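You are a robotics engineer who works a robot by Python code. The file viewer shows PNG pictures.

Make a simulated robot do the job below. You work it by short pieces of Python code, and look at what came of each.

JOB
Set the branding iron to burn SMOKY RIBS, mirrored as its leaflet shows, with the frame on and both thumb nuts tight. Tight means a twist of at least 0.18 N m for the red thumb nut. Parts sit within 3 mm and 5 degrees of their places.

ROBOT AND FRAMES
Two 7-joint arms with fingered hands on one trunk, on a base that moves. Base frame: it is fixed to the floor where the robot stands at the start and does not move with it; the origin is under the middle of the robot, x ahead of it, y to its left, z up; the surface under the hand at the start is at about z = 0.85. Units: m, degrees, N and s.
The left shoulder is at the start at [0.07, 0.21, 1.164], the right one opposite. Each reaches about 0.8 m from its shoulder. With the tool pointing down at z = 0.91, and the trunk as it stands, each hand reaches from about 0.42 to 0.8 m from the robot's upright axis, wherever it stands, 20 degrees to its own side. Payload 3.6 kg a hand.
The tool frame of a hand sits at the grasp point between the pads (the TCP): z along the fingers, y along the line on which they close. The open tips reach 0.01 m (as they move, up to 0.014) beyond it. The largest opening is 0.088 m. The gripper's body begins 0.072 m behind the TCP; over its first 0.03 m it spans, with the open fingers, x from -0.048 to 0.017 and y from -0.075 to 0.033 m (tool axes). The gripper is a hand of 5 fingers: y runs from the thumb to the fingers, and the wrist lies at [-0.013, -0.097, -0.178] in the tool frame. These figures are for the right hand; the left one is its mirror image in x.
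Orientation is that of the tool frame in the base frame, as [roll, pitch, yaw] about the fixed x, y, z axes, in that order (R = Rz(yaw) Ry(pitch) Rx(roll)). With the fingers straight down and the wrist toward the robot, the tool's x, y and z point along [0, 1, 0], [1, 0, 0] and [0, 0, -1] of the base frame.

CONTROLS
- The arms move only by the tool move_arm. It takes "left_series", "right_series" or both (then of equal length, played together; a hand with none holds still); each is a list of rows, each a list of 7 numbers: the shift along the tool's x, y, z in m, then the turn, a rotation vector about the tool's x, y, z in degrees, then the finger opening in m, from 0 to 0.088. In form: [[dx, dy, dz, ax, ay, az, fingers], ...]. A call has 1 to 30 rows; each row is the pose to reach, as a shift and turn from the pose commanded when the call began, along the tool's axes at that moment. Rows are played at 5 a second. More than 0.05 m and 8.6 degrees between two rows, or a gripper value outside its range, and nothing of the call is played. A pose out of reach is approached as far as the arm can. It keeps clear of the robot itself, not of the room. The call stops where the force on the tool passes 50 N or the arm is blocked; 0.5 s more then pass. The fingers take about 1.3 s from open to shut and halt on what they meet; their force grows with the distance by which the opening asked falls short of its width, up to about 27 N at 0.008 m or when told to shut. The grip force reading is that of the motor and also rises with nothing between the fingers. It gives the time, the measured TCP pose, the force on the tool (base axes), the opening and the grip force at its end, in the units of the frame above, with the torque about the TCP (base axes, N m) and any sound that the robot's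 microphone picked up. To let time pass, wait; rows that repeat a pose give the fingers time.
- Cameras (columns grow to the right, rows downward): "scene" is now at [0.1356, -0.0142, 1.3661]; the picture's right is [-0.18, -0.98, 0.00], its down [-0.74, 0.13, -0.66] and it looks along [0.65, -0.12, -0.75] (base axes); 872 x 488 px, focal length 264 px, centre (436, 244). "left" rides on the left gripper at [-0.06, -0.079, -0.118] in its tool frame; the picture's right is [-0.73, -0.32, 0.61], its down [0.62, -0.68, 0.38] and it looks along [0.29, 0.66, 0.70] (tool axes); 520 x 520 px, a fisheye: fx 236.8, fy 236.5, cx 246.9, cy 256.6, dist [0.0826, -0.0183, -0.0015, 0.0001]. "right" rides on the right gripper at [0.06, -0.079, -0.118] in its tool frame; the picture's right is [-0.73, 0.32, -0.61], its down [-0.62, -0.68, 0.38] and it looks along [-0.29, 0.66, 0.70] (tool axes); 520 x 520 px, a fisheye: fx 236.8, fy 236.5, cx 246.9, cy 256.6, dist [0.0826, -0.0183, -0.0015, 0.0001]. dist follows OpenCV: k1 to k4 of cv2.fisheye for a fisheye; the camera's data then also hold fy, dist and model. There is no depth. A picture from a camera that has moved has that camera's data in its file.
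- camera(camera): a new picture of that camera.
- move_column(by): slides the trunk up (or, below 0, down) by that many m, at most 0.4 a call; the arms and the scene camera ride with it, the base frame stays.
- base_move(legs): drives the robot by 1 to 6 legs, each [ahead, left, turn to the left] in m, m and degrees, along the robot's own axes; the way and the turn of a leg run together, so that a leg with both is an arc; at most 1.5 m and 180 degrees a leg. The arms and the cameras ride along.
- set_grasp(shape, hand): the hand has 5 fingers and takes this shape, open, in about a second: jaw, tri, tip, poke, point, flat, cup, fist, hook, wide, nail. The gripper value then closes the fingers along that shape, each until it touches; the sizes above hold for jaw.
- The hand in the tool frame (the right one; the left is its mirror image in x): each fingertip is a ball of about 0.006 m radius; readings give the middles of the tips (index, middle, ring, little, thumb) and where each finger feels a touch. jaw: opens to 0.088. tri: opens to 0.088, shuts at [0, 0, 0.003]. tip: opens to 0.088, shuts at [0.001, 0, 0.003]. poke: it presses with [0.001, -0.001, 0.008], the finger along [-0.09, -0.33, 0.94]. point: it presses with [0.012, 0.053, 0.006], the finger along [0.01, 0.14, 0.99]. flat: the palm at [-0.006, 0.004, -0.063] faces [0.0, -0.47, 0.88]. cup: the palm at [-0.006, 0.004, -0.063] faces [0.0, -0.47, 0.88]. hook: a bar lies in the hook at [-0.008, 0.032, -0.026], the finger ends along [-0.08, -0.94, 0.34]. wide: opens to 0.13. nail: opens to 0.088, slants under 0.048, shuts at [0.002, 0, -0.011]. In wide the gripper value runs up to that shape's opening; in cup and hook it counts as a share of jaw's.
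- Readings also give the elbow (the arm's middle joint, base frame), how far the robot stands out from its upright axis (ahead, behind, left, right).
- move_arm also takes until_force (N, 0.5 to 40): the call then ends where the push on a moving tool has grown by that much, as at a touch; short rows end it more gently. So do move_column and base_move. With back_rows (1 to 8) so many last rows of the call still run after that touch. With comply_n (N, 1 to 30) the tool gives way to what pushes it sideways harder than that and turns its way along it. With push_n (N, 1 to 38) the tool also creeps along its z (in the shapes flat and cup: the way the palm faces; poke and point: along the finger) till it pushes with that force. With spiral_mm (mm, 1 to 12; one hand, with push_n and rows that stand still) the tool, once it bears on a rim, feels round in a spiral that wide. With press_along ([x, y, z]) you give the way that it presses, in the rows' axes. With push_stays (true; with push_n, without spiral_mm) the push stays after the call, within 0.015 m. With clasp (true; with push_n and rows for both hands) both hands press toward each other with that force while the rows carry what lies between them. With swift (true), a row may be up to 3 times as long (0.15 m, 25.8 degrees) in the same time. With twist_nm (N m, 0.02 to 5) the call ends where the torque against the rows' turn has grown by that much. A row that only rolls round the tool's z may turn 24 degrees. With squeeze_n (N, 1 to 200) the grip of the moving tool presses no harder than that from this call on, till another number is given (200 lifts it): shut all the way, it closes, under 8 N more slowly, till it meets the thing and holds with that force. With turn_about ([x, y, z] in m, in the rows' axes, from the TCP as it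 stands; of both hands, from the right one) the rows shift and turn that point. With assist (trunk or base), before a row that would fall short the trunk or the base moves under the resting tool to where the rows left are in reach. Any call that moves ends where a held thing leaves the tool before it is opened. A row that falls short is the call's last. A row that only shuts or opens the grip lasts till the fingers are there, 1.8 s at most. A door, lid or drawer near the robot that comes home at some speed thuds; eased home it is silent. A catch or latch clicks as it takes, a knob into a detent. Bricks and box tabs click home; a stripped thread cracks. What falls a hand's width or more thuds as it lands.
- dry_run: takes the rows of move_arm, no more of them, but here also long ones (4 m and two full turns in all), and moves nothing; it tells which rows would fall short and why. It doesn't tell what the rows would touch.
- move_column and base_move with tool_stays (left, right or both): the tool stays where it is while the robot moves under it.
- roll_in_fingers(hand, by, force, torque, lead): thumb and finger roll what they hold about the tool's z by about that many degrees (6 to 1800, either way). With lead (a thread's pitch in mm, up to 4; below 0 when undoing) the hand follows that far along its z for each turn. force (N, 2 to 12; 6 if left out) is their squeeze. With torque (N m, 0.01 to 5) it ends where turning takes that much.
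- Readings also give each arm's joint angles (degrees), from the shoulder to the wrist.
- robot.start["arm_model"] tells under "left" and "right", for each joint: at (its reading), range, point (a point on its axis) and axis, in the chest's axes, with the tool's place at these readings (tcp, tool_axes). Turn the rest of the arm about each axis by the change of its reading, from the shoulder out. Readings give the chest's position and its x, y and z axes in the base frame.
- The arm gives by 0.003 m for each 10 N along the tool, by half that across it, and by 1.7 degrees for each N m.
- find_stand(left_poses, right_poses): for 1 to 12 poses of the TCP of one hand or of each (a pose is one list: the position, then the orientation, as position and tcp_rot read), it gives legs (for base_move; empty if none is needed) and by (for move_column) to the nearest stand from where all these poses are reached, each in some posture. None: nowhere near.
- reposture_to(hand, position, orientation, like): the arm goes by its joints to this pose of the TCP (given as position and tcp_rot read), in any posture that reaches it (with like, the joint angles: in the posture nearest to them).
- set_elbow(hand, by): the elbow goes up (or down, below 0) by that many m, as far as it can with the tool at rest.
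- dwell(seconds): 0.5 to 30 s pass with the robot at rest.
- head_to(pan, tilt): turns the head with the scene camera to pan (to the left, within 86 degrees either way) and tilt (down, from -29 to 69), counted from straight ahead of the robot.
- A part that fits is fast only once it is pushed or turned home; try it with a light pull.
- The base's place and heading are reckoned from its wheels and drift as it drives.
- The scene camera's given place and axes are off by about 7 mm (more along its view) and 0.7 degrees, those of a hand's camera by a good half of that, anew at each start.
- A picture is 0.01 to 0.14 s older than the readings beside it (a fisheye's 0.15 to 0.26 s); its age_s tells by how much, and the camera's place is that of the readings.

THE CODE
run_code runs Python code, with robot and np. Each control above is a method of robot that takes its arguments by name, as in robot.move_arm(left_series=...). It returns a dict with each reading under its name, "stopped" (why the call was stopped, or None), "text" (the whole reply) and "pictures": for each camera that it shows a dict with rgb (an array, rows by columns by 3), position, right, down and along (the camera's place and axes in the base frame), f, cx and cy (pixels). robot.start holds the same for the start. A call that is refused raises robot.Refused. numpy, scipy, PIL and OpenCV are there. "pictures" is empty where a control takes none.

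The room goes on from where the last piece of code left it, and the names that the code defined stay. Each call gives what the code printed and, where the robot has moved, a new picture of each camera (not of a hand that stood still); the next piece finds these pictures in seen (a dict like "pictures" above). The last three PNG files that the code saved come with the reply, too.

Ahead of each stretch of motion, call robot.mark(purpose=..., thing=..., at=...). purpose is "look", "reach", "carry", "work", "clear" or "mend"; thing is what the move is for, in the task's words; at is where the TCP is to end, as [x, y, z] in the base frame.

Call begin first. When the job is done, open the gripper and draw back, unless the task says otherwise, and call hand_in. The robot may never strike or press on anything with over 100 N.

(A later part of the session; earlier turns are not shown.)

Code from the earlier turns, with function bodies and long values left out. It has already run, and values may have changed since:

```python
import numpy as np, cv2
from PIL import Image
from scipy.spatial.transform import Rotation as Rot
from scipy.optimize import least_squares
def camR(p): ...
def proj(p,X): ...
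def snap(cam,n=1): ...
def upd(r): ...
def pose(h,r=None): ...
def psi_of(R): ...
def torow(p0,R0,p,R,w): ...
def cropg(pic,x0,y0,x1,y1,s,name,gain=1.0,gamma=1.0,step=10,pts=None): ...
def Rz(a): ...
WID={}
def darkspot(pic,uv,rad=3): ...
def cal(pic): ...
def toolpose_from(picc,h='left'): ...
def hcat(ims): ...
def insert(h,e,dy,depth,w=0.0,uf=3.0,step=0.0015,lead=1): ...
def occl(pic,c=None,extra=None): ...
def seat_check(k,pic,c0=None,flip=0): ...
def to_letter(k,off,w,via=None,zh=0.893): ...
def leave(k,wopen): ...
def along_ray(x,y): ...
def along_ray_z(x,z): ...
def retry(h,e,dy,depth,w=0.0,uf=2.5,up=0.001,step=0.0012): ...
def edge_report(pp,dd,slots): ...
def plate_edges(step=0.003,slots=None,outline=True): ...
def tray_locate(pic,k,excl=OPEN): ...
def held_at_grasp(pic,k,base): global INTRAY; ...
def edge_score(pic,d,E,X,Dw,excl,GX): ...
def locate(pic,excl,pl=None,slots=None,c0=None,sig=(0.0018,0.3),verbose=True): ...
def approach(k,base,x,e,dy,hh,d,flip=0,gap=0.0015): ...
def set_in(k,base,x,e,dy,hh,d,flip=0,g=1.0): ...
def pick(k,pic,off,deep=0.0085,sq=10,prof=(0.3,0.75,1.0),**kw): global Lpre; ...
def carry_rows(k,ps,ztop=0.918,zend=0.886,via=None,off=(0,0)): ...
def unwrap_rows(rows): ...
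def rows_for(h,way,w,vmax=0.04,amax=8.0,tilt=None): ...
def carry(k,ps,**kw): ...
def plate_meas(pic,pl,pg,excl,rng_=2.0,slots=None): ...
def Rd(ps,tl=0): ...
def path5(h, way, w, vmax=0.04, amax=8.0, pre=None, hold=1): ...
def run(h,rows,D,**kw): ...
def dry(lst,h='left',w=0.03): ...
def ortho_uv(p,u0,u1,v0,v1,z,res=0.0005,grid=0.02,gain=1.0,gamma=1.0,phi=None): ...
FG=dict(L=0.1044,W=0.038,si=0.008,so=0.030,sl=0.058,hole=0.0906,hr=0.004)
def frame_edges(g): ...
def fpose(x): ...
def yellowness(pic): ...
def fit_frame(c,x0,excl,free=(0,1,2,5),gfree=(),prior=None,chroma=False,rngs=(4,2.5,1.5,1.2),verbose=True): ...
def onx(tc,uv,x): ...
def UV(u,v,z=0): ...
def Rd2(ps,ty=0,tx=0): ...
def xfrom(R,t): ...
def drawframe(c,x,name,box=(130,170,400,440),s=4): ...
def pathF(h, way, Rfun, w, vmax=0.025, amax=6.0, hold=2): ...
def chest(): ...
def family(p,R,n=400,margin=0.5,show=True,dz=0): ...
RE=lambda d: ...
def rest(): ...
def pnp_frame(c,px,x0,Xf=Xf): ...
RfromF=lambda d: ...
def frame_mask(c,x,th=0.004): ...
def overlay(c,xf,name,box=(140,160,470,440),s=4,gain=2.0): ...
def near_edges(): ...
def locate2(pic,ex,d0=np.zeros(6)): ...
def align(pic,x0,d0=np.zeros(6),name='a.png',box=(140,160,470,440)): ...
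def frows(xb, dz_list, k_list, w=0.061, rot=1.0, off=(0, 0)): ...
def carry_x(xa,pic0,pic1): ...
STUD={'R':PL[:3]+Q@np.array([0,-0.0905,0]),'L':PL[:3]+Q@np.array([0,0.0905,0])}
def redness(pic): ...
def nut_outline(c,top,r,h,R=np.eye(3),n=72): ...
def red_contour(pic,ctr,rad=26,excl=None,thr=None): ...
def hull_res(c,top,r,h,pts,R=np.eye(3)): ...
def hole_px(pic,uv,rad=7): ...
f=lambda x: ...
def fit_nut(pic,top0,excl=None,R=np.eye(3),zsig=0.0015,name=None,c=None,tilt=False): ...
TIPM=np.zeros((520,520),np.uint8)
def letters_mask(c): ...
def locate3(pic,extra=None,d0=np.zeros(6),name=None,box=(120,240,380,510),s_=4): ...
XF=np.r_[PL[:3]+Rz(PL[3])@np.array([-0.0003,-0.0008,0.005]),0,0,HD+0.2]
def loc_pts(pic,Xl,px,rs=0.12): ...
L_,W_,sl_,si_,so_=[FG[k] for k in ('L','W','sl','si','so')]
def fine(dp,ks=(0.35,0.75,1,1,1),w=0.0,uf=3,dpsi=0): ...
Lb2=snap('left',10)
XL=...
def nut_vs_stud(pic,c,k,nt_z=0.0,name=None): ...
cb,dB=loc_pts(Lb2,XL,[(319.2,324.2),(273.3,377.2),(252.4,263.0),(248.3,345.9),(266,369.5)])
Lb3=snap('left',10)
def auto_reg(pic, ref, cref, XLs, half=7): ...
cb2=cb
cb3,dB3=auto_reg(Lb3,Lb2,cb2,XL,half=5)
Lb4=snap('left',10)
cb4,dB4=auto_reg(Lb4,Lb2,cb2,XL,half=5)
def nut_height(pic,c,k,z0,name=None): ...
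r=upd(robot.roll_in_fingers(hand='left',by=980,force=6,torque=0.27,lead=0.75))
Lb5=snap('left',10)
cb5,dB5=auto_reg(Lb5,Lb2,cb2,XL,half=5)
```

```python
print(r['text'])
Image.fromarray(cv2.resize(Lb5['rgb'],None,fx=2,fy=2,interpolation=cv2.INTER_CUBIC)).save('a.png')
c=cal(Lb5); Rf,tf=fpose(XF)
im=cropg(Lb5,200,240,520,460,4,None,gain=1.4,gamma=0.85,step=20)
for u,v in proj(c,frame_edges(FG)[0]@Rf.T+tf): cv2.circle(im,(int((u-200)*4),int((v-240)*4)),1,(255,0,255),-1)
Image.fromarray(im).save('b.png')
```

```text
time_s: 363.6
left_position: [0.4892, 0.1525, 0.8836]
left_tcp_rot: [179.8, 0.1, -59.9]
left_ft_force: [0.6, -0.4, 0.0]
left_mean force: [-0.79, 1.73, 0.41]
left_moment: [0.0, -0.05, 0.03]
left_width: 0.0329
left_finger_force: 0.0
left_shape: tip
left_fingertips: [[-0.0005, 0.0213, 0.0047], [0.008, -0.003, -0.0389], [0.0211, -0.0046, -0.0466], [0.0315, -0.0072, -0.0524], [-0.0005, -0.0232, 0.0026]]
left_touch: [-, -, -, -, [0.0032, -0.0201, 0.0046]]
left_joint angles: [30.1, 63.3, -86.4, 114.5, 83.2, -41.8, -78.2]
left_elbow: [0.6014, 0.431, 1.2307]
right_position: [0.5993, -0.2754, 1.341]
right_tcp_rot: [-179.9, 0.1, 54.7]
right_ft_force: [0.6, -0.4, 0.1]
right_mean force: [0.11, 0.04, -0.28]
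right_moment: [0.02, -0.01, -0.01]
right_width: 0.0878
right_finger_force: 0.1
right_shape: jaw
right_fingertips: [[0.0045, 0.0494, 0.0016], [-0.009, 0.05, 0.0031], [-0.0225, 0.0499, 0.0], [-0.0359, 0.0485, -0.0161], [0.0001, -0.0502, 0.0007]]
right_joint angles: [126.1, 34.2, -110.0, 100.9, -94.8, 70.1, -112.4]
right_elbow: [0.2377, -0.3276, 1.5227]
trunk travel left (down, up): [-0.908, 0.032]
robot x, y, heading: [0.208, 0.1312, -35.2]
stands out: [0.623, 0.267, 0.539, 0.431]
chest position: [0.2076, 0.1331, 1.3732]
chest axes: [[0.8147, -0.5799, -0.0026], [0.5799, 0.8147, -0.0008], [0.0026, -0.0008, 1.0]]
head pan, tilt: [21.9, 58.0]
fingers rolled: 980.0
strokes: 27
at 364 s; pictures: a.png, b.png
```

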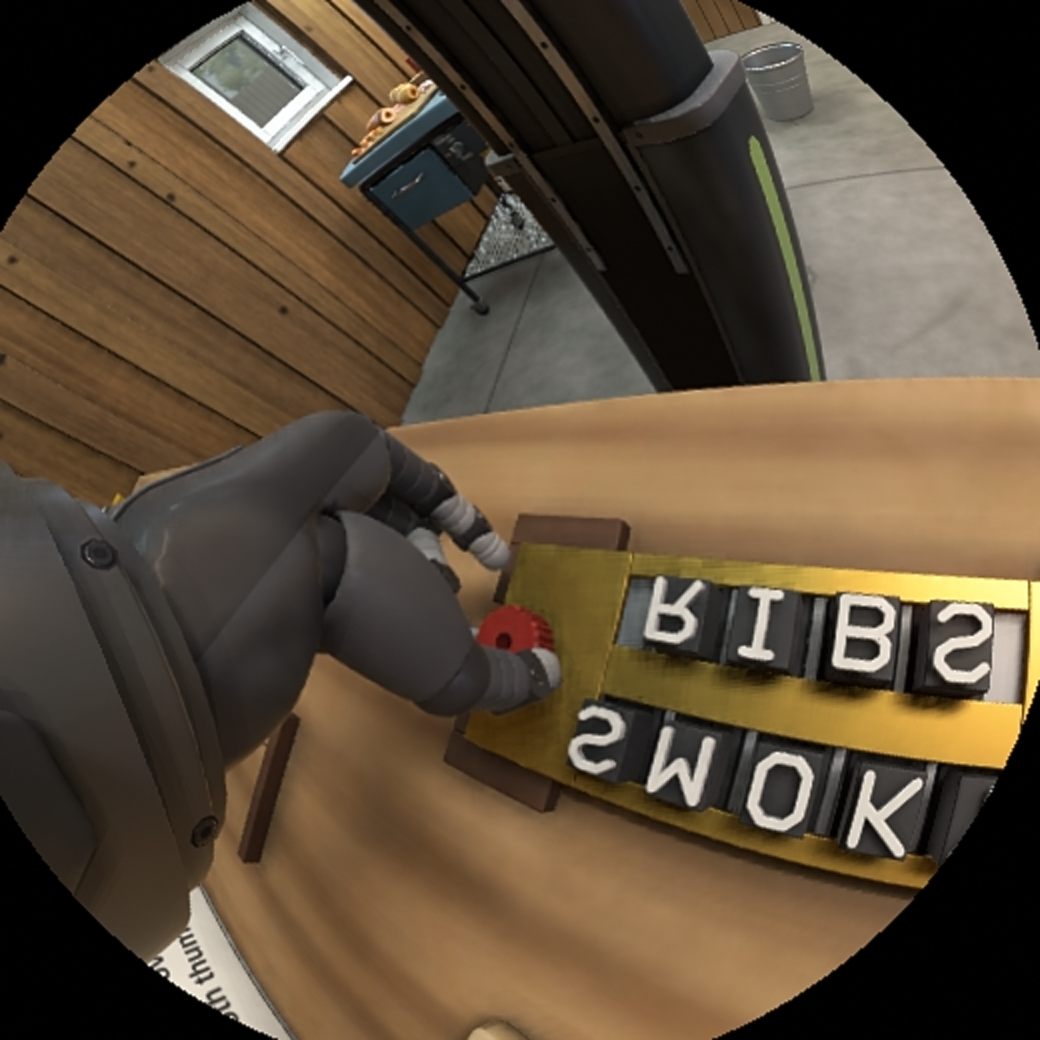

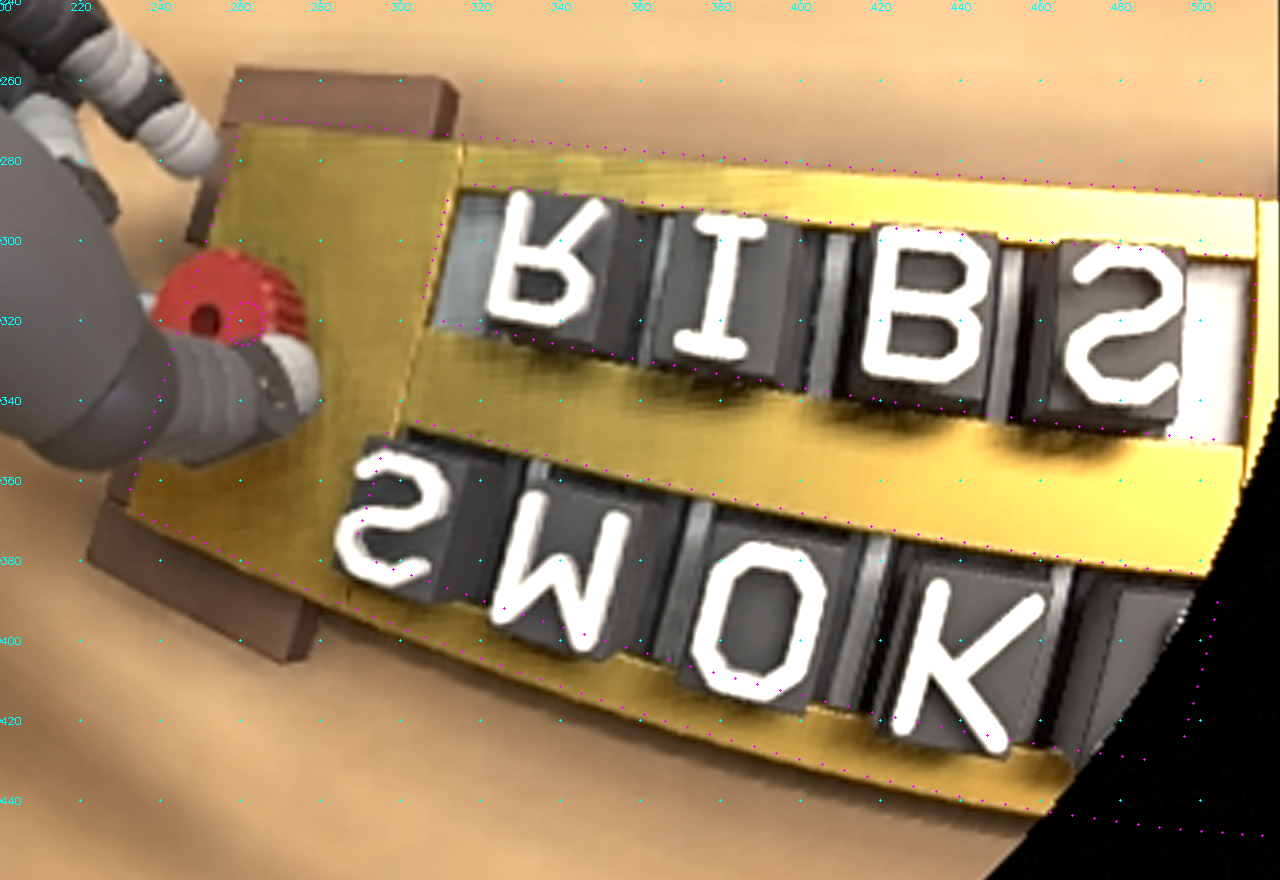

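```python
XL2=np.array([(-L_,W_,0),(-L_,-W_+0.0002,0),(-sl_,W_,0),(-sl_,so_,0),(-sl_,si_,0),(-sl_,-si_,0),(sl_,W_,0)])
c=cal(Lb5); Rf,tf=fpose(XF)
xs,_=fit_frame(c,XF,(TIPM|letters_mask(c))>0,free=(0,1,2,5),rngs=(3,2,1.5,1.2))
def reg_by_fit(pic,xs):
    # camera moved so that the fitted frame falls on XF
    c=dict(cal(pic)); Ra,ta=fpose(xs); Rb,tb=fpose(XF); T=Rb@Ra.T; R_=T@camR(c); c['position']=tb+T@(c['position']-ta); c['right'],c['down'],c['along']=R_.T; return c
cb5=reg_by_fit(Lb5,xs); pc,Rc=toolpose_from(cb5); print('tool true',pc,psi_of(Rc))
hp=np.array([251.5,320.0])
s=least_squares(lambda z:(proj(cb5,np.r_[STUD['R'][:2],z[0]])-hp),[0.877],x_scale=1e-3); print('top on axis',s.x,s.fun,'over frame',s.x-XF[2])
print('stud in tool',Rc.T@(np.r_[STUD['R'][:2],s.x[0]]-pc))
S_=STUD['R']
for a in (-200,-180,-130,-100,-70): print(a,dry([[*S_[:2],0.877,-150],[*S_[:2],0.877,a]]))
for a in (-32,-60,-90,-120,-150,-180): 
    print(a); F_=family(np.r_[S_[:2],0.877],Rd(a),show=False); 
    for qq,e_ in F_:
        if abs(qq[4])<120 and qq[0]<100: print('   ',qq.round(0),e_.round(2))
```

```text
frame [ 0.5218  0.2353  0.8658  0.      0.     76.2636] n 168 rms 0.37 {}
tool true [0.4874 0.1538 0.8854] -150.2549289651323
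top on axis [0.8782] [ 0.0501 -0.1524] over frame [0.0119]
stud in tool [ 0.0101 -0.0078  0.0071]
-200 every row is in reach
-180 every row is in reach
-130 every row is in reach
-100 every row is in reach
-70 every row is in reach
-32
    [-47.  13. -12. 126. -18. -43.  30.] [0.26 0.43 1.15]
    [-49.   2.  -5. 126. -11. -41.  14.] [0.22 0.39 1.15]
    [-44.  23. -19. 126. -23. -47.  45.] [0.3  0.46 1.15]
    [-49. -11.   2. 126.  -1. -39.  -7.] [0.18 0.34 1.15]
    [-39.  35. -29. 126. -27. -53.  60.] [0.36 0.48 1.15]
    [-48. -21.   8. 126.   7. -40. -24.] [0.16 0.29 1.16]
    [-27.  46. -44. 126. -29. -60.  76.] [0.43 0.48 1.16]
    [-12.  54. -63. 126. -29. -66.  89.] [0.49 0.47 1.17]
    [  3.  57. -80. 126. -28. -71.  98.] [0.53 0.45 1.18]
    [ 17.  57. -97. 126. -26. -75. 105.] [0.57 0.43 1.19]
    [  31.   55. -113.  126.  -24.  -78.  113.] [0.6 0.4 1.2]
-60
    [-44. -12.  13. 125.  30. -54. -54.] [0.19 0.33 1.14]
    [-46.  -0.   5. 125.  27. -48. -40.] [0.22 0.38 1.14]
    [-47.  11.  -1. 125.  22. -43. -25.] [0.25 0.43 1.14]
    [-46.  22.  -8. 125.  15. -39.  -8.] [0.3  0.46 1.15]
    [-44.  31. -14. 125.   7. -38.   7.] [0.34 0.48 1.16]
    [-40.  40. -22. 125.  -1. -37.  23.] [0.38 0.5  1.17]
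    [-34.  49. -31. 125.  -9. -38.  40.] [0.43 0.5  1.18]
    [-25.  56. -43. 125. -16. -40.  54.] [0.47 0.5  1.19]
    [-11.  61. -61. 125. -22. -43.  68.] [0.52 0.48 1.2 ]
    [  9.  64. -84. 125. -26. -47.  81.] [0.56 0.46 1.22]
    [ 22.  64. -99. 125. -28. -50.  88.] [0.58 0.45 1.22]
    [  35.   62. -114.  125.  -30.  -53.   95.] [0.6  0.43 1.23]
    [  50.   57. -133.  125.  -31.  -58.  105.] [0.63 0.39 1.24]
-90
    [-34. -14.  22. 122.  38. -80. -85.] [0.23 0.29 1.11]
    [-38.   0.  12. 122.  43. -70. -73.] [0.25 0.37 1.11]
    [-40.  20.  -0. 122.  46. -55. -56.] [0.31 0.44 1.13]
    [-39.  35. -10. 122.  44. -45. -42.] [0.37 0.48 1.15]
    [-34.  46. -20. 122.  40. -36. -27.] [0.43 0.5  1.18]
    [-28.  55. -31. 122.  33. -30. -13.] [0.47 0.5  1.19]
    [-19.  61. -43. 122.  24. -26.   2.] [0.5  0.49 1.21]
    [ -9.  65. -56. 122.  13. -24.  17.] [0.53 0.49 1.22]
    [  6.  68. -73. 122.   2. -23.  33.] [0.56 0.47 1.23]
    [ 21.  69. -91. 122.  -9. -24.  48.] [0.58 0.46 1.24]
    [  34.   68. -106.  122.  -17.  -25.   61.] [0.6  0.44 1.25]
    [  50.   65. -125.  122.  -27.  -28.   76.] [0.62 0.42 1.26]
    [  61.   60. -139.  122.  -35.  -31.   88.] [0.64 0.39 1.27]
-120
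    [-30.  16.   3. 116.  53. -80. -84.] [0.33 0.41 1.1 ]
    [-30.  30.  -7. 116.  59. -68. -76.] [0.38 0.45 1.13]
    [-25.  46. -21. 116.  64. -53. -66.] [0.45 0.48 1.16]
    [ -24.   48.  -23.  116. -116.   52.  115.] [0.46 0.48 1.17]
    [-16.  56. -35. 116.  66. -43. -60.] [0.5  0.48 1.19]
    [  -9.   61.  -46.  116. -113.   37.  124.] [0.53 0.48 1.2 ]
    [ -5.  62. -50. 116.  67. -35. -54.] [0.54 0.47 1.21]
    [  7.  66. -66. 116.  66. -28. -49.] [0.56 0.46 1.22]
    [   8.   66.  -66.  116. -114.   28.  131.] [0.56 0.46 1.23]
    [  21.   67.  -82.  116. -116.   23.  137.] [0.59 0.45 1.24]
    [ 26.  67. -89. 116.  63. -21. -41.] [0.59 0.45 1.24]
    [  34.   67.  -97.  116. -119.   19.  143.] [0.6  0.44 1.25]
    [  42.   67. -107.  116.   57.  -16.  -30.] [0.62 0.43 1.26]
    [  55.   64. -123.  116.   44.  -11.  -13.] [0.63 0.41 1.27]
    [  60.   62. -130.  116.   31.   -9.    2.] [0.64 0.4  1.28]
    [  64.   61. -135.  116.   15.   -8.   19.] [0.65 0.39 1.28]
    [  68.   58. -140.  116.   -5.   -7.   41.] [0.66 0.38 1.29]
    [  70.   57. -143.  116.  -18.   -8.   56.] [0.66 0.37 1.29]
    [  72.   55. -146.  116.  -31.   -9.   70.] [0.66 0.36 1.29]
-150
    [ -16.   38.  -20.  111. -115.   80.   88.] [0.45 0.43 1.13]
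    [-16.  38. -20. 111.  65. -80. -92.] [0.45 0.43 1.13]
    [ -9.  48. -34. 111.  72. -69. -88.] [0.5  0.45 1.16]
    [  -8.   49.  -34.  111. -108.   68.   92.] [0.5  0.45 1.16]
    [  2.  56. -49. 111.  77. -59. -85.] [0.54 0.45 1.18]
    [   7.   58.  -56.  111. -101.   55.   96.] [0.56 0.44 1.19]
    [ 13.  60. -64. 111.  81. -52. -83.] [0.57 0.44 1.2 ]
    [ 20.  61. -73. 111. -97.  48.  98.] [0.59 0.43 1.21]
    [ 28.  62. -83. 111.  85. -44. -82.] [0.6  0.42 1.22]
    [ 33.  62. -90. 111. -93.  41.  99.] [0.61 0.42 1.23]
    [  47.   61. -106.  111.   91.  -34.  -81.] [0.63 0.4  1.25]
    [  51.   61. -111.  111.  -88.   32.   99.] [0.64 0.4  1.25]
    [  58.   59. -121.  111.   96.  -28.  -82.] [0.65 0.38 1.27]
    [  63.   57. -126.  111.  -82.   25.   97.] [0.65 0.37 1.27]
    [  70.   54. -136.  111.  105.  -19.  -86.] [0.67 0.35 1.28]
    [  73.   52. -140.  111.  -71.   17.   92.] [0.67 0.34 1.29]
-180
    [  10.   48.  -53.  107. -106.   80.   76.] [0.55 0.41 1.16]
    [  10.   48.  -53.  107.   74.  -80. -104.] [0.55 0.41 1.16]
    [  21.   52.  -68.  107. -100.   72.   78.] [0.58 0.4  1.18]
    [  21.   53.  -69.  107.   80.  -72. -102.] [0.58 0.4  1.18]
    [ 32.  54. -83. 107. -95.  65.  79.] [0.61 0.39 1.2 ]
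    [  33.   54.  -84.  107.   85.  -64. -101.] [0.61 0.39 1.2 ]
    [ 44.  54. -98. 107. -91.  58.  79.] [0.63 0.37 1.22]
    [  47.   54. -101.  107.   91.  -56. -101.] [0.63 0.37 1.23]
    [  58.   52. -117.  107.   96.  -48. -101.] [0.65 0.35 1.25]
    [  62.   50. -121.  107.  -81.   46.   78.] [0.66 0.34 1.26]
    [  69.   47. -131.  107.  104.  -40. -103.] [0.67 0.32 1.27]
    [  73.   44. -137.  107.  -72.   36.   75.] [0.68 0.3  1.28]
    [  79.   39. -146.  107.  118.  -29. -111.] [0.68 0.27 1.3 ]
at 364 s; pictures: scene
```

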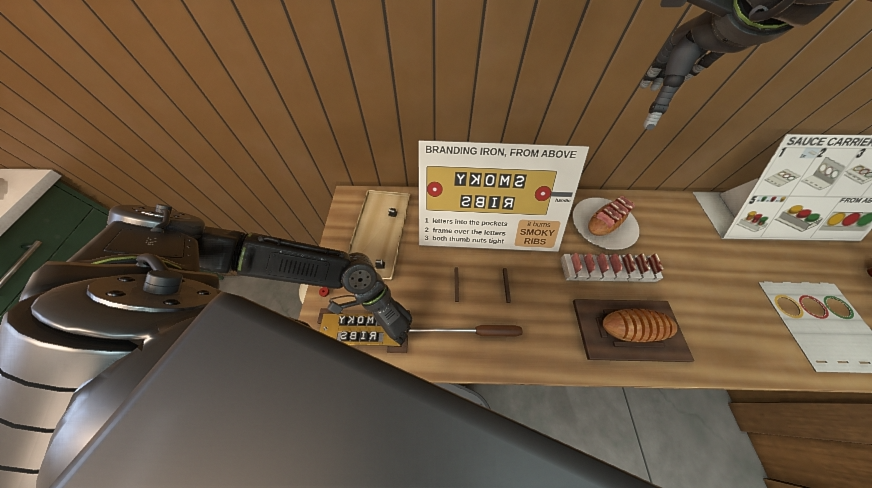

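```python
robot.mark(purpose='mend',thing='red thumb nut',at=[*map(float,STUD['R'][:2]),0.877])
rows=[[0.0098*k,-0.0082*k,0.0072*s,0,0,0,0.033] for k,s in ((0.2,0),(0.55,0.05),(0.9,0.25),(1,0.55),(1,0.85),(1,1),(1,1),(1,1))]
r=upd(robot.move_arm(left_series=rows,until_force=4)); WID['left']=0.033; print(r['stopped']); print(r['text'][:520])
Lb6=snap('left',10)
def reg_frame(pic):
    c=cal(pic); xs,_=fit_frame(c,XF,(TIPM|letters_mask(c))>0,free=(0,1,2,5),rngs=(6,4,2.5,1.5,1.2)); return reg_by_fit(pic,xs)
def report(pic,k,z0,name='a.png'):
    c=reg_frame(pic); pc,Rc=toolpose_from(c); z=nut_height(pic,c,k,z0,name=name)
    print('tool true',pc,'nut top in tool',(Rc.T@(np.r_[STUD[k][:2],z]-pc)*1000).round(1)); return c,z
cb6,z6=report(Lb6,'R',0.878)
```

```text
None
time_s: 365.4
left_position: [0.501, 0.1484, 0.8791]
left_tcp_rot: [179.8, 0.1, -59.9]
left_ft_force: [0.0, 0.0, 2.1]
left_mean force: [-0.09, -0.04, 2.49]
left_moment: [0.03, -0.03, -0.01]
left_width: 0.0318
left_finger_force: 0.0
left_shape: tip
left_fingertips: [[-0.0003, 0.0229, 0.0042], [0.008, -0.003, -0.0389], [0.0211, -0.0046, -0.0466], [0.0315, -0.0072, -0.0524], [-0.0003, -0.0229, 0.0026]]
left_touch: [-, -, -, -, [-0.0035, -0.0266, 0.0101]]
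left_joint angles: [30.5, 62.1, -85.7, 111.4, 85.8, -42.6, -81.0
frame [ 0.5198  0.2297  0.8644  0.      0.     76.2304] n 131 rms 0.3 {}
nut top [0.5011 0.1546 0.8788] tilt [ 0. -0.] n 72 med res 0.22
on the stud axis: top z 0.8721 (res px [-0.4  1. ]); over the frame 5.8 mm
tool true [0.5002 0.1544 0.8786] nut top in tool [4.3 3.6 6.6]
at 365 s; pictures: scene, left, a.png
```

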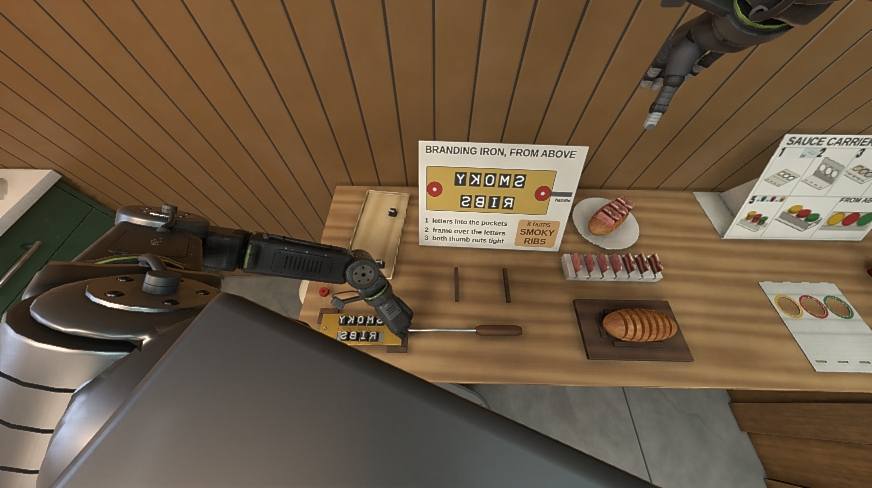

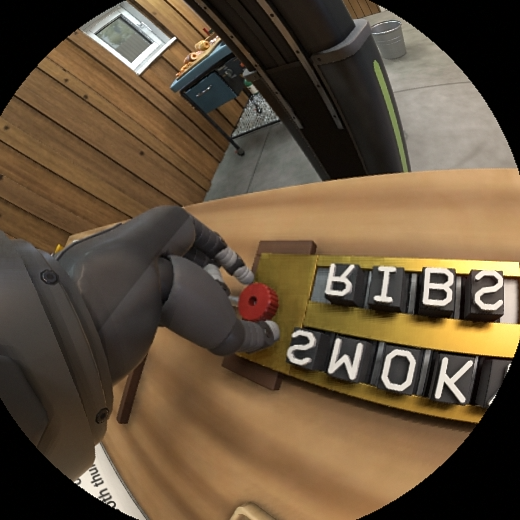

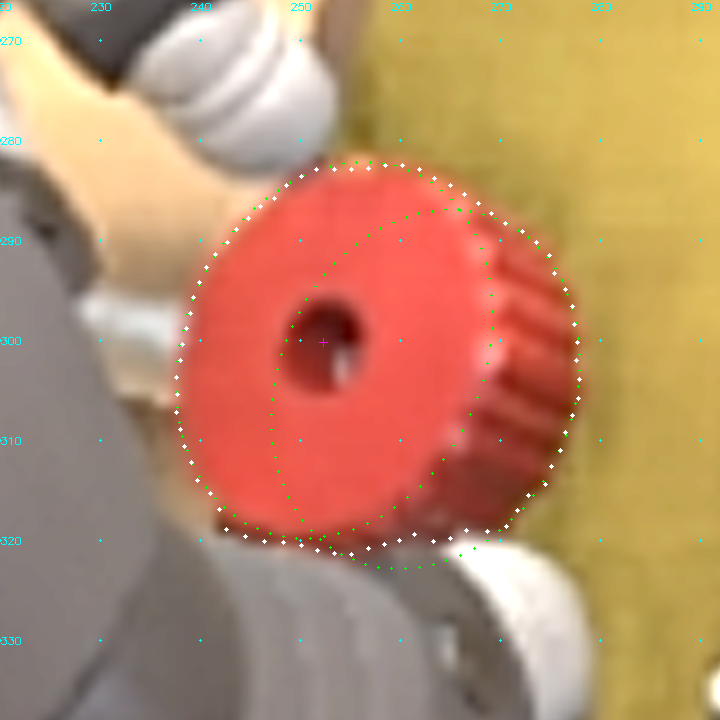

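```python
robot.mark(purpose='work',thing='red thumb nut',at=[*map(float,STUD['R'][:2]),0.878])
r=upd(robot.move_arm(left_series=[[0,0,-0.0007,0,0,0,0.029],[0,0,-0.0007,0,0,0,0.0],[0,0,-0.0007,0,0,0,0.0],[0,0,-0.0007,0,0,0,0.0]],squeeze_n=20)); WID['left']=0.0
print(r['stopped']); print(r['text'][:600])
rows=[[0,0,0,0,0,2.0*i,0.0] for i in range(1,26)]
print(robot.dry_run(left_series=rows)['text'].split('\n')[0])
```

```text
None
time_s: 367.1
left_position: [0.5, 0.1479, 0.8778]
left_tcp_rot: [179.7, 0.2, -59.9]
left_ft_force: [0.1, 2.2, 0.5]
left_mean force: [1.13, 0.01, 0.12]
left_moment: [-0.04, -0.01, -0.05]
left_width: 0.0205
left_finger_force: 13.7
left_shape: tip
left_fingertips: [[-0.0003, 0.0119, 0.002], [0.0064, -0.0017, -0.0485], [0.0216, -0.005, -0.0535], [0.0309, -0.0055, -0.0592], [-0.0015, -0.0139, 0.0017]]
left_touch: [[-0.0002, 0.0122, 0.0021], -, -, -, [-0.0011, -0.014, 0.0011]]
left_joint angles: [30.4, 62.1, -85.7, 111.4, 85.9, -42.6, -81.2]
left_elbow: [0.6021, 0.4246, 1.225]
right_position: [0.59
every row is in reach
at 367 s; pictures: scene, left
```

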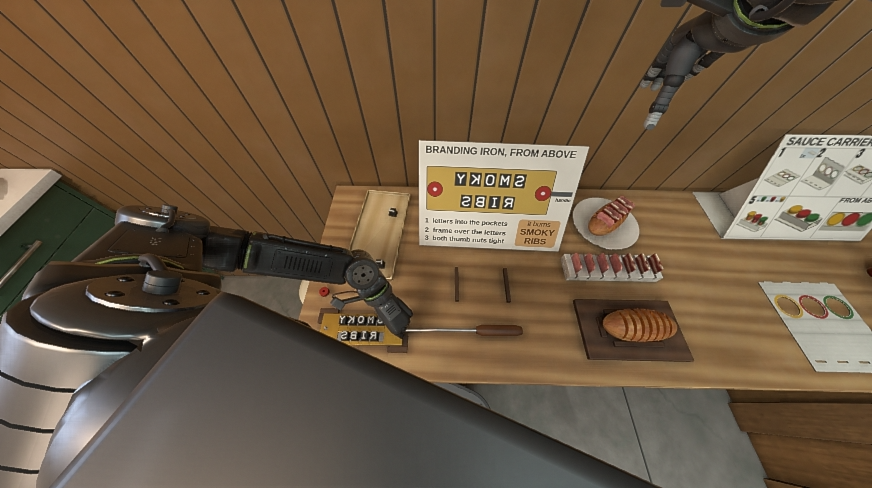

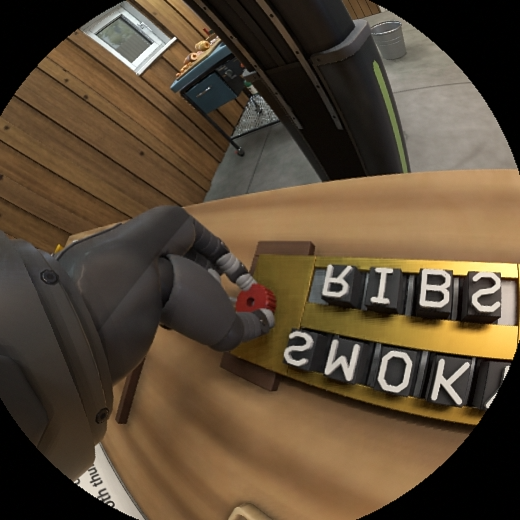

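```python
Lb7=snap('left',6); cropg(Lb7,205,255,295,345,10,'a.png',gain=1.5,gamma=0.85,step=10)
```

```text
at 367 s; pictures: a.png
```

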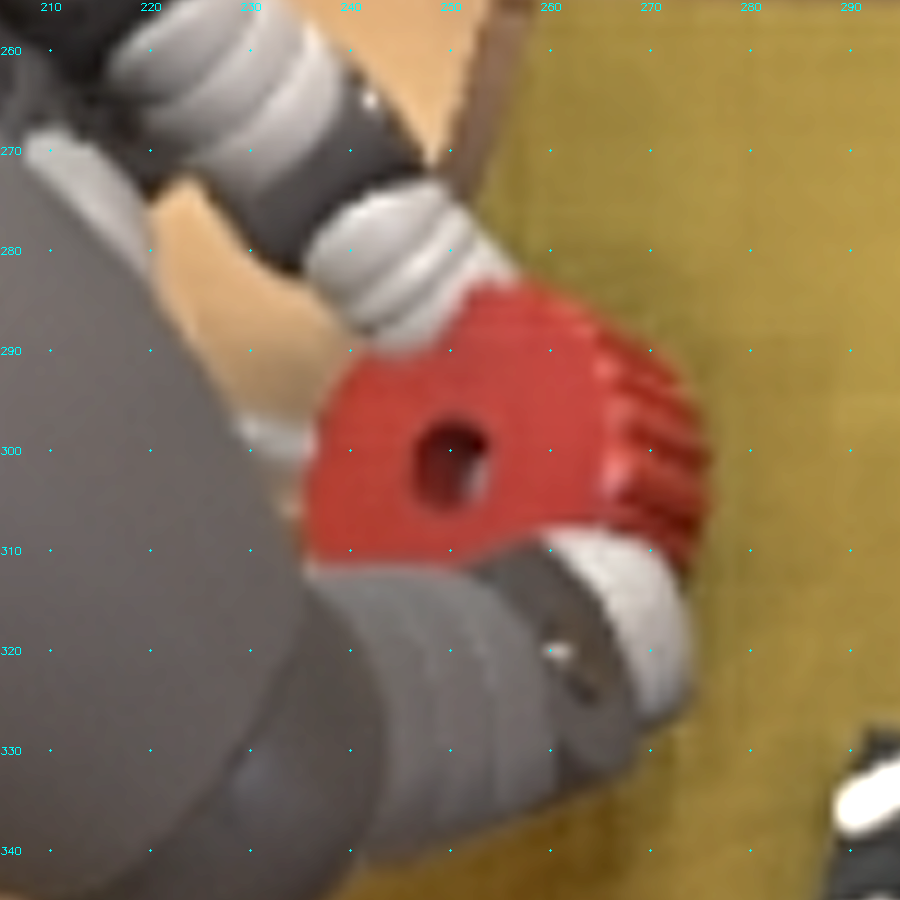

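```python
rows=[[0,0,0,0,0,2.0*i,0.0] for i in range(1,26)]
r=upd(robot.move_arm(left_series=rows,twist_nm=0.22)); print(r['stopped']); print(r['text'][:620]); print([l for l in r['text'].split('\n') if 'sound' in l or 'heard' in l])
Lb8=snap('left',6); cropg(Lb8,205,255,295,345,10,'a.png',gain=1.5,gamma=0.85,step=10)
```

```text
None
time_s: 372.6
left_position: [0.5002, 0.1478, 0.8776]
left_tcp_rot: [179.6, 0.0, -109.7]
left_ft_force: [-3.1, 4.3, -0.1]
left_moment: [0.01, 0.09, 0.14]
left_width: 0.0124
left_finger_force: 19.9
left_shape: tip
left_fingertips: [[-0.0016, 0.0108, 0.0037], [0.0064, -0.0017, -0.0485], [0.0211, -0.0032, -0.055], [0.0315, -0.0038, -0.0596], [-0.0121, -0.0085, 0.0007]]
left_touch: [[0.0, 0.0108, 0.0049], -, -, -, [-0.0085, -0.0098, 0.0073]]
left_joint angles: [43.5, 49.2, -95.5, 105.6, 85.0, -71.1, -110.9]
left_elbow: [0.6288, 0.3516, 1.207]
right_position: [0.5965, -0.2754, 1.3413]
right_tcp_rot: [-179.9, 0.1, 54.7
[]
at 373 s; pictures: scene, left, a.png
```

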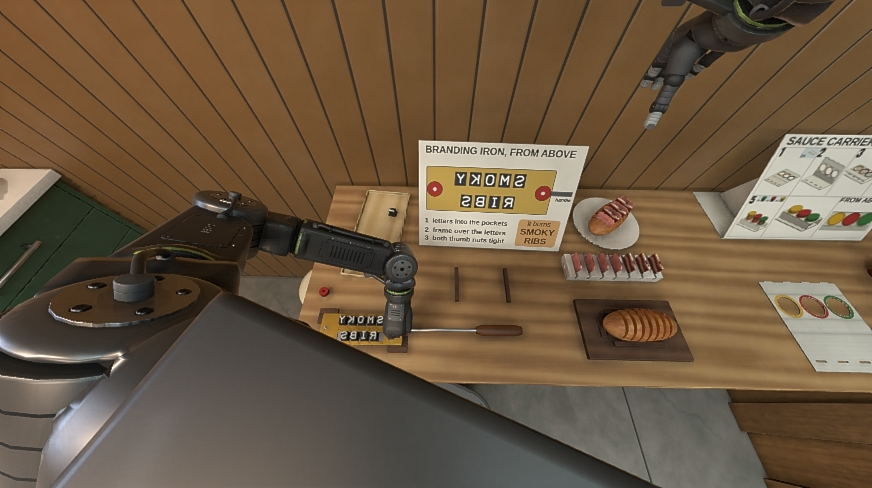

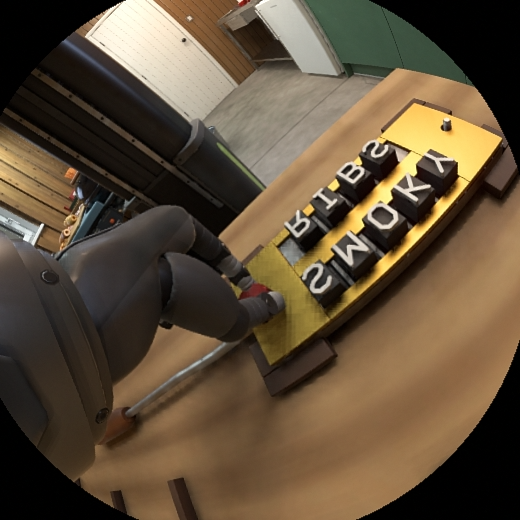

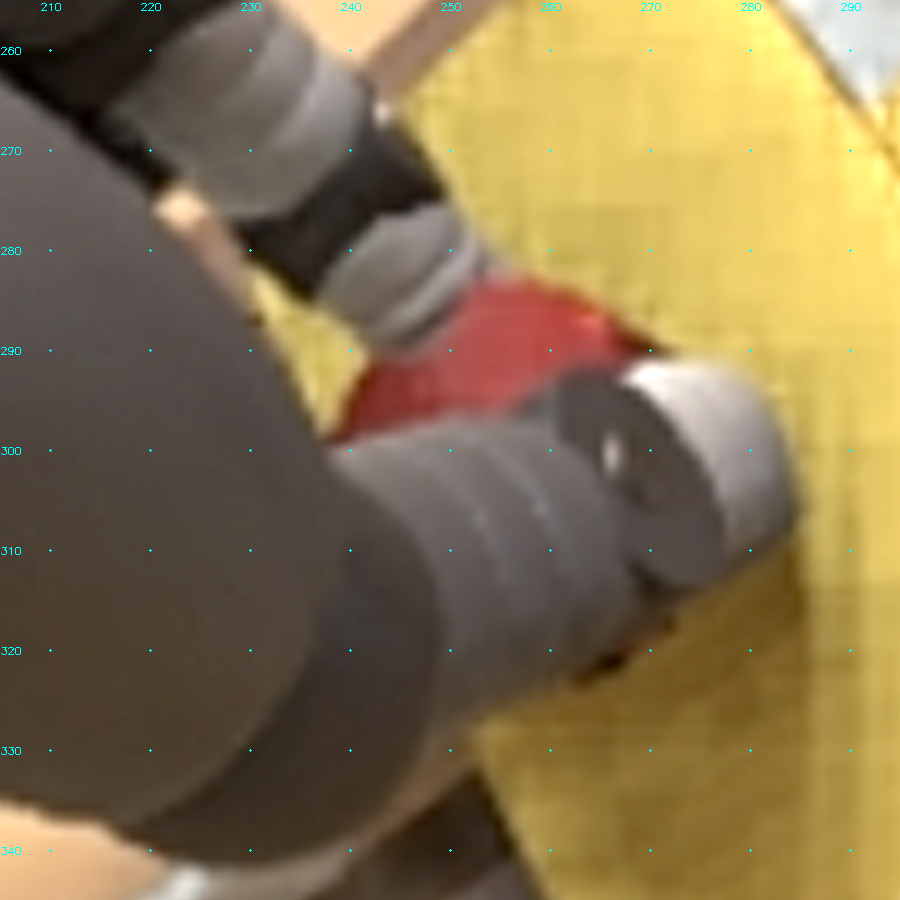

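```python
M=[]
for i in range(6):
    q_=robot.camera(camera='left'); M.append((q_.get('left_moment'),q_.get('left_ft_force')))
print(M)
p0,R0_=pose('left'); ctr=p0+R0_@np.array([0.0003,-0.001,0]); ps0=psi_of(R0_); ps0=ps0-360 if ps0>0 else ps0; print(ps0)
rows=[[0,0,0,0,0,0,0.033]]
for k in (0.08,0.22,0.4,0.58,0.76,0.9,1.0,1.0):
    Rk=Rz(48*k)@R0_; off=np.array([0.0003,-0.001,0])*(1-k)+np.array([-0.006,0,0])*k
    rows.append(torow(p0,R0_,ctr-Rk@off+[0,0,0.0008*min(1,3*k)*(1 if k<0.95 else 0.3)],Rk,0.033))
print(robot.dry_run(left_series=rows)['text'].split('\n')[0])
r=upd(robot.move_arm(left_series=rows)); WID['left']=0.033; print(r['stopped']); print(r['text'][:560])
Lb9=snap('left',8); c=cal(Lb9); pc,Rc=toolpose_from(c)
top,Rn=fit_nut(Lb9,pc+Rc@np.array([-0.006,0,0]),name='a.png',zsig=0.0007); print('nut in tool',(Rc.T@(top-pc)*1000).round(1))
```

```text
[(None, None), (None, None), (None, None), (None, None), (None, None), (None, None)]
-199.7
every row is in reach
None
time_s: 376.2
left_position: [0.5057, 0.141, 0.8789]
left_tcp_rot: [179.5, -0.3, -62.0]
left_ft_force: [0.9, -0.6, 1.1]
left_moment: [0.04, -0.04, -0.04]
left_width: 0.0341
left_finger_force: 0.1
left_shape: tip
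left_fingertips: [[0.0008, 0.0229, 0.0028], [0.0065, -0.0032, -0.0399], [0.0216, -0.0062, -0.0462], [0.0315, -0.0073, -0.0512], [-0.0003, -0.0228, 0.0036]]
left_touch: [-, -, -, -, [-0.0031, -0.0254, 0.01]]
left_joint angles: [32.8, 60.9, -86.9, 110.2, 87.9, -43.9, -83.5]
left_elbow: [0.609, 0.4173, 1.2251]
right_position: [0.5972, -0.2746, 1.341
nut top [0.5003 0.1487 0.8785] tilt [0. 0.] n 72 med res 0.21
nut in tool [-7.1  0.2 -0.3]
at 376 s; pictures: scene, left, a.png
```

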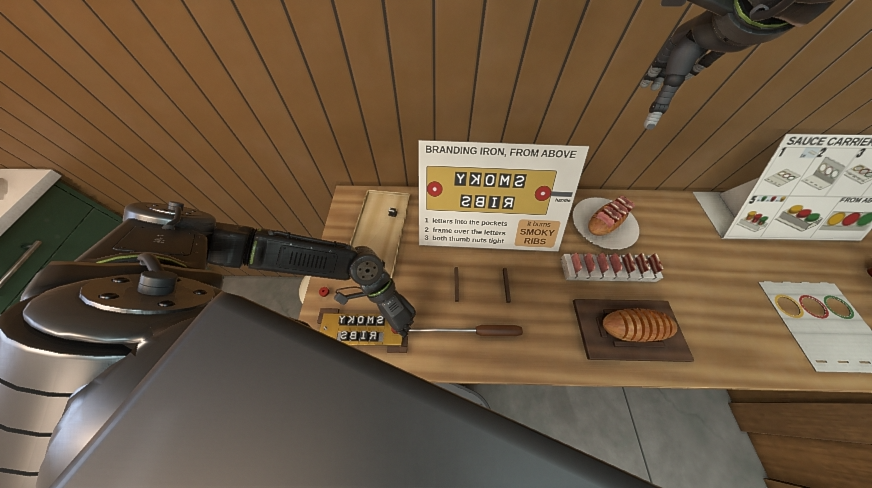

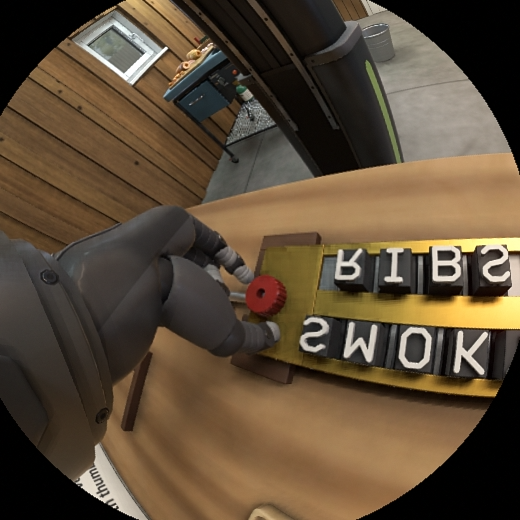

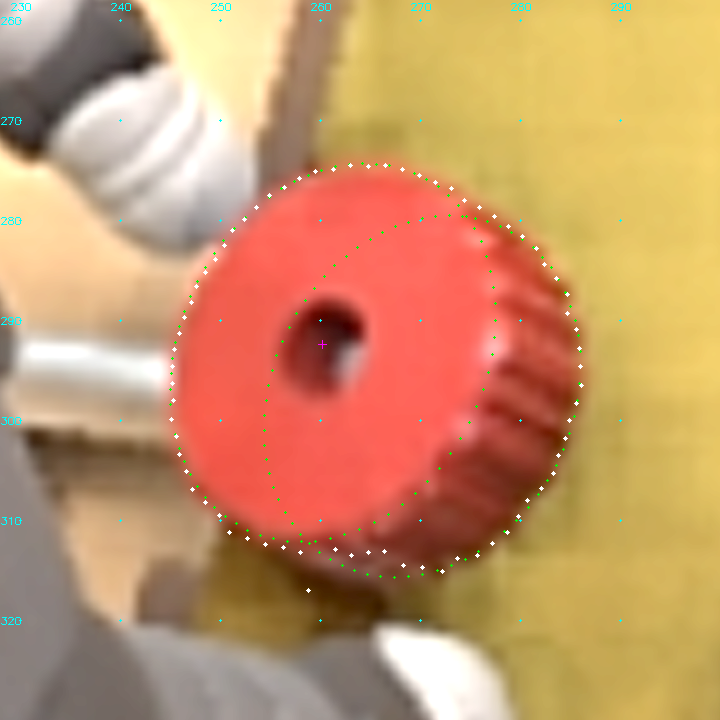

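```python
r=upd(robot.move_arm(left_series=[[-0.001,0,-0.0003,0,0,0,0.028],[-0.001,0,-0.0003,0,0,0,0.0],[-0.001,0,-0.0003,0,0,0,0.0],[-0.001,0,-0.0003,0,0,0,0.0]],squeeze_n=15)); WID['left']=0.0
print(r['stopped']); print(r['text'][:560])
if r['stopped'] is None and r['left_width']>0.012:
    rows=[[0,0,0,0,0,2.0*i,0.0] for i in range(1,26)]
    r=upd(robot.move_arm(left_series=rows,twist_nm=0.24,turn_about=[-0.006,0,0])); print(r['stopped']); print(r['text'][:620]); print([l for l in r['text'].split('\n') if 'sound' in l or 'heard' in l])
Lb10=snap('left',6); cropg(Lb10,205,255,295,345,10,'a.png',gain=1.5,gamma=0.85,step=10)
```

```text
None
time_s: 377.6
left_position: [0.5047, 0.1422, 0.8774]
left_tcp_rot: [179.5, -0.3, -61.9]
left_ft_force: [3.4, -2.8, 1.3]
left_mean force: [1.76, -1.94, 0.5]
left_moment: [-0.03, -0.01, 0.02]
left_width: 0.0197
left_finger_force: 14.9
left_shape: tip
left_fingertips: [[-0.0006, 0.0134, 0.0017], [0.0066, -0.0032, -0.0484], [0.0214, -0.0058, -0.0524], [0.0301, -0.0056, -0.0579], [0.0001, -0.0135, 0.0023]]
left_touch: [[-0.0014, 0.0123, 0.0025], -, -, -, [-0.0001, -0.0113, 0.0018]]
left_joint angles: [32.6, 61.2, -87.0, 110.4, 87.7, -43.7, -83.5]
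left_elbow:
None
time_s: 383.6
left_position: [0.4941, 0.1373, 0.8789]
left_tcp_rot: [179.6, -0.3, -111.6]
left_ft_force: [-10.3, -14.2, -0.2]
left_moment: [-0.02, 0.02, 0.11]
left_width: 0.0059
left_finger_force: 14.4
left_shape: tip
left_fingertips: [[-0.0012, 0.0054, 0.002], [0.0071, -0.0022, -0.0485], [0.0203, -0.0044, -0.0548], [0.0307, -0.0037, -0.059], [0.0023, 0.0047, -0.0025]]
left_touch: [[-0.0027, 0.0052, 0.0027], -, -, -, -]
left_joint angles: [46.9, 47.2, -99.5, 105.5, 86.3, -69.9, -111.0]
left_elbow: [0.638, 0.3377, 1.2114]
right_position: [0.5962, -0.2791, 1.3421]
right_tcp_rot: [-179.9, -0.1, 54.7]
right_ft_force:
[]
at 384 s; pictures: scene, right, left, a.png
```

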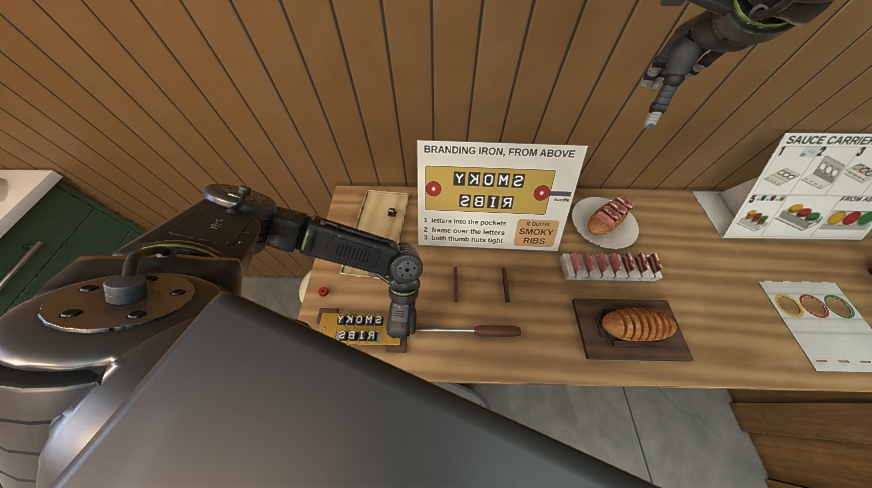

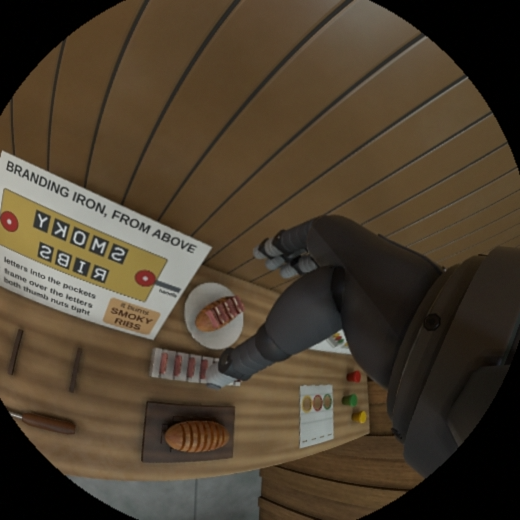

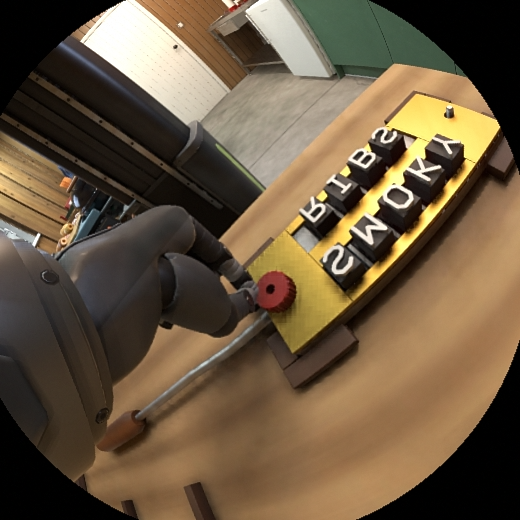

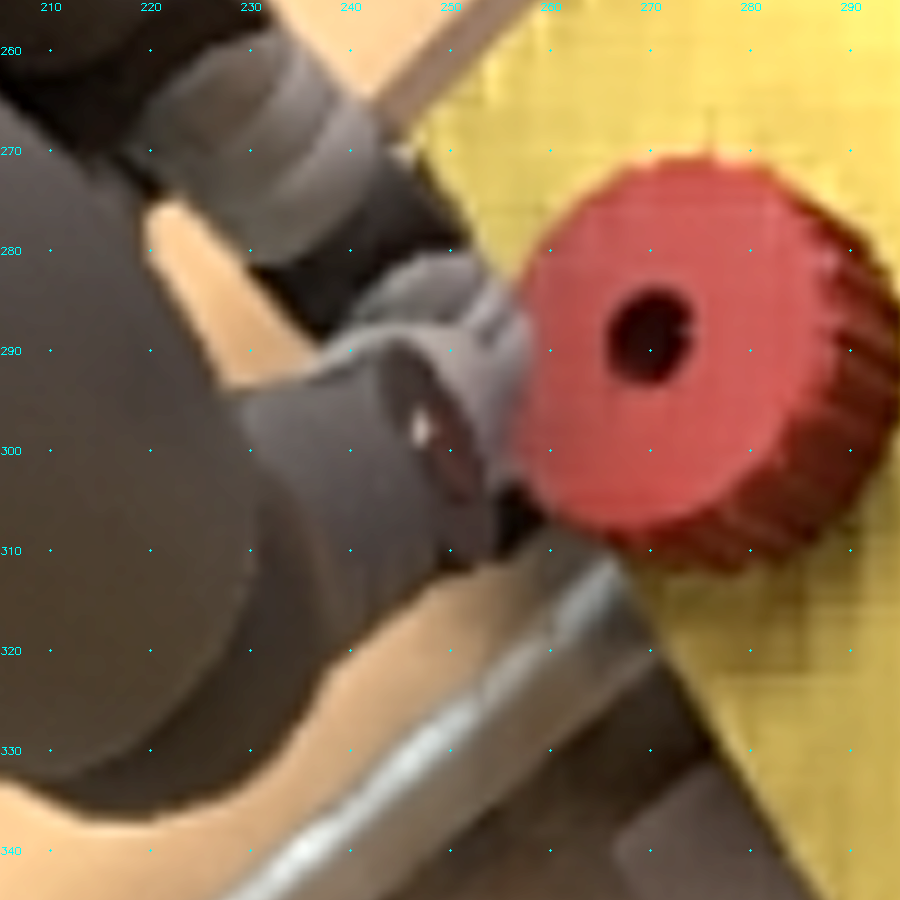

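```python
c=cal(Lb10); pc,Rc=toolpose_from(c); top,_=fit_nut(Lb10,pc+Rc@np.array([-0.0145,0.001,0]),zsig=0.0007); print('nut in tool',(Rc.T@(top-pc)*1000).round(1),top)
robot.mark(purpose='mend',thing='red thumb nut',at=[*map(float,STUD['R'][:2]),0.878])
p0,R0_=pose('left')
# the commanded pose has the nut about 6 mm along -x
ctr=np.array([-0.006,0.0,0.0]); rows=[[0.004,0,-0.0005,0,0,0,0.0],[0.008,0,-0.001,0,0,0,0.034]]
for k,e_ in ((0.04,0.011),(0.14,0.006),(0.3,0.002),(0.46,0),(0.62,0),(0.78,0),(0.92,0),(1,0),(1,0)):
    a=-60*k; Rk=Rot.from_euler('z',a,degrees=True).as_matrix(); t=ctr+Rk@np.array([e_,0,0])
    rows.append([float(t[0]),float(t[1]),-0.001 if k<0.9 else -0.0003,0,0,a,0.034 if k<0.3 else 0.031])
for row in rows[3:]: pass
print(robot.dry_run(left_series=rows)['text'].split('\n')[0])
r=upd(robot.move_arm(left_series=rows)); WID['left']=0.031; print(r['stopped']); print(r['text'][:560])
def nut_in_tool(guess=(0,0,0),name='a.png',n=6):
    pic=snap('left',n); c=cal(pic); pc,Rc=toolpose_from(c)
    top,Rn=fit_nut(pic,pc+Rc@np.array(guess),name=name,zsig=0.0007); e=Rc.T@(top-pc); print('nut in tool',(e*1000).round(1)); return e,pic
e,Lb11=nut_in_tool()
```

```text
nut top [0.498  0.1484 0.8776] tilt [-0. -0.] n 72 med res 0.31
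nut in tool [-13.4  -0.4   2.1] [0.498  0.1484 0.8776]
every row is in reach
Traceback (most recent call last):
  File "code154", line 11, in <module>
    r=upd(robot.move_arm(left_series=rows)); WID['left']=0.031; print(r['stopped']); print(r['text'][:560])
          ~~~~~~~~~~~~~~^^^^^^^^^^^^^^^^^^
Refused: row 5 steps farther than a row can; nothing moved
at 384 s; pictures: scene
```

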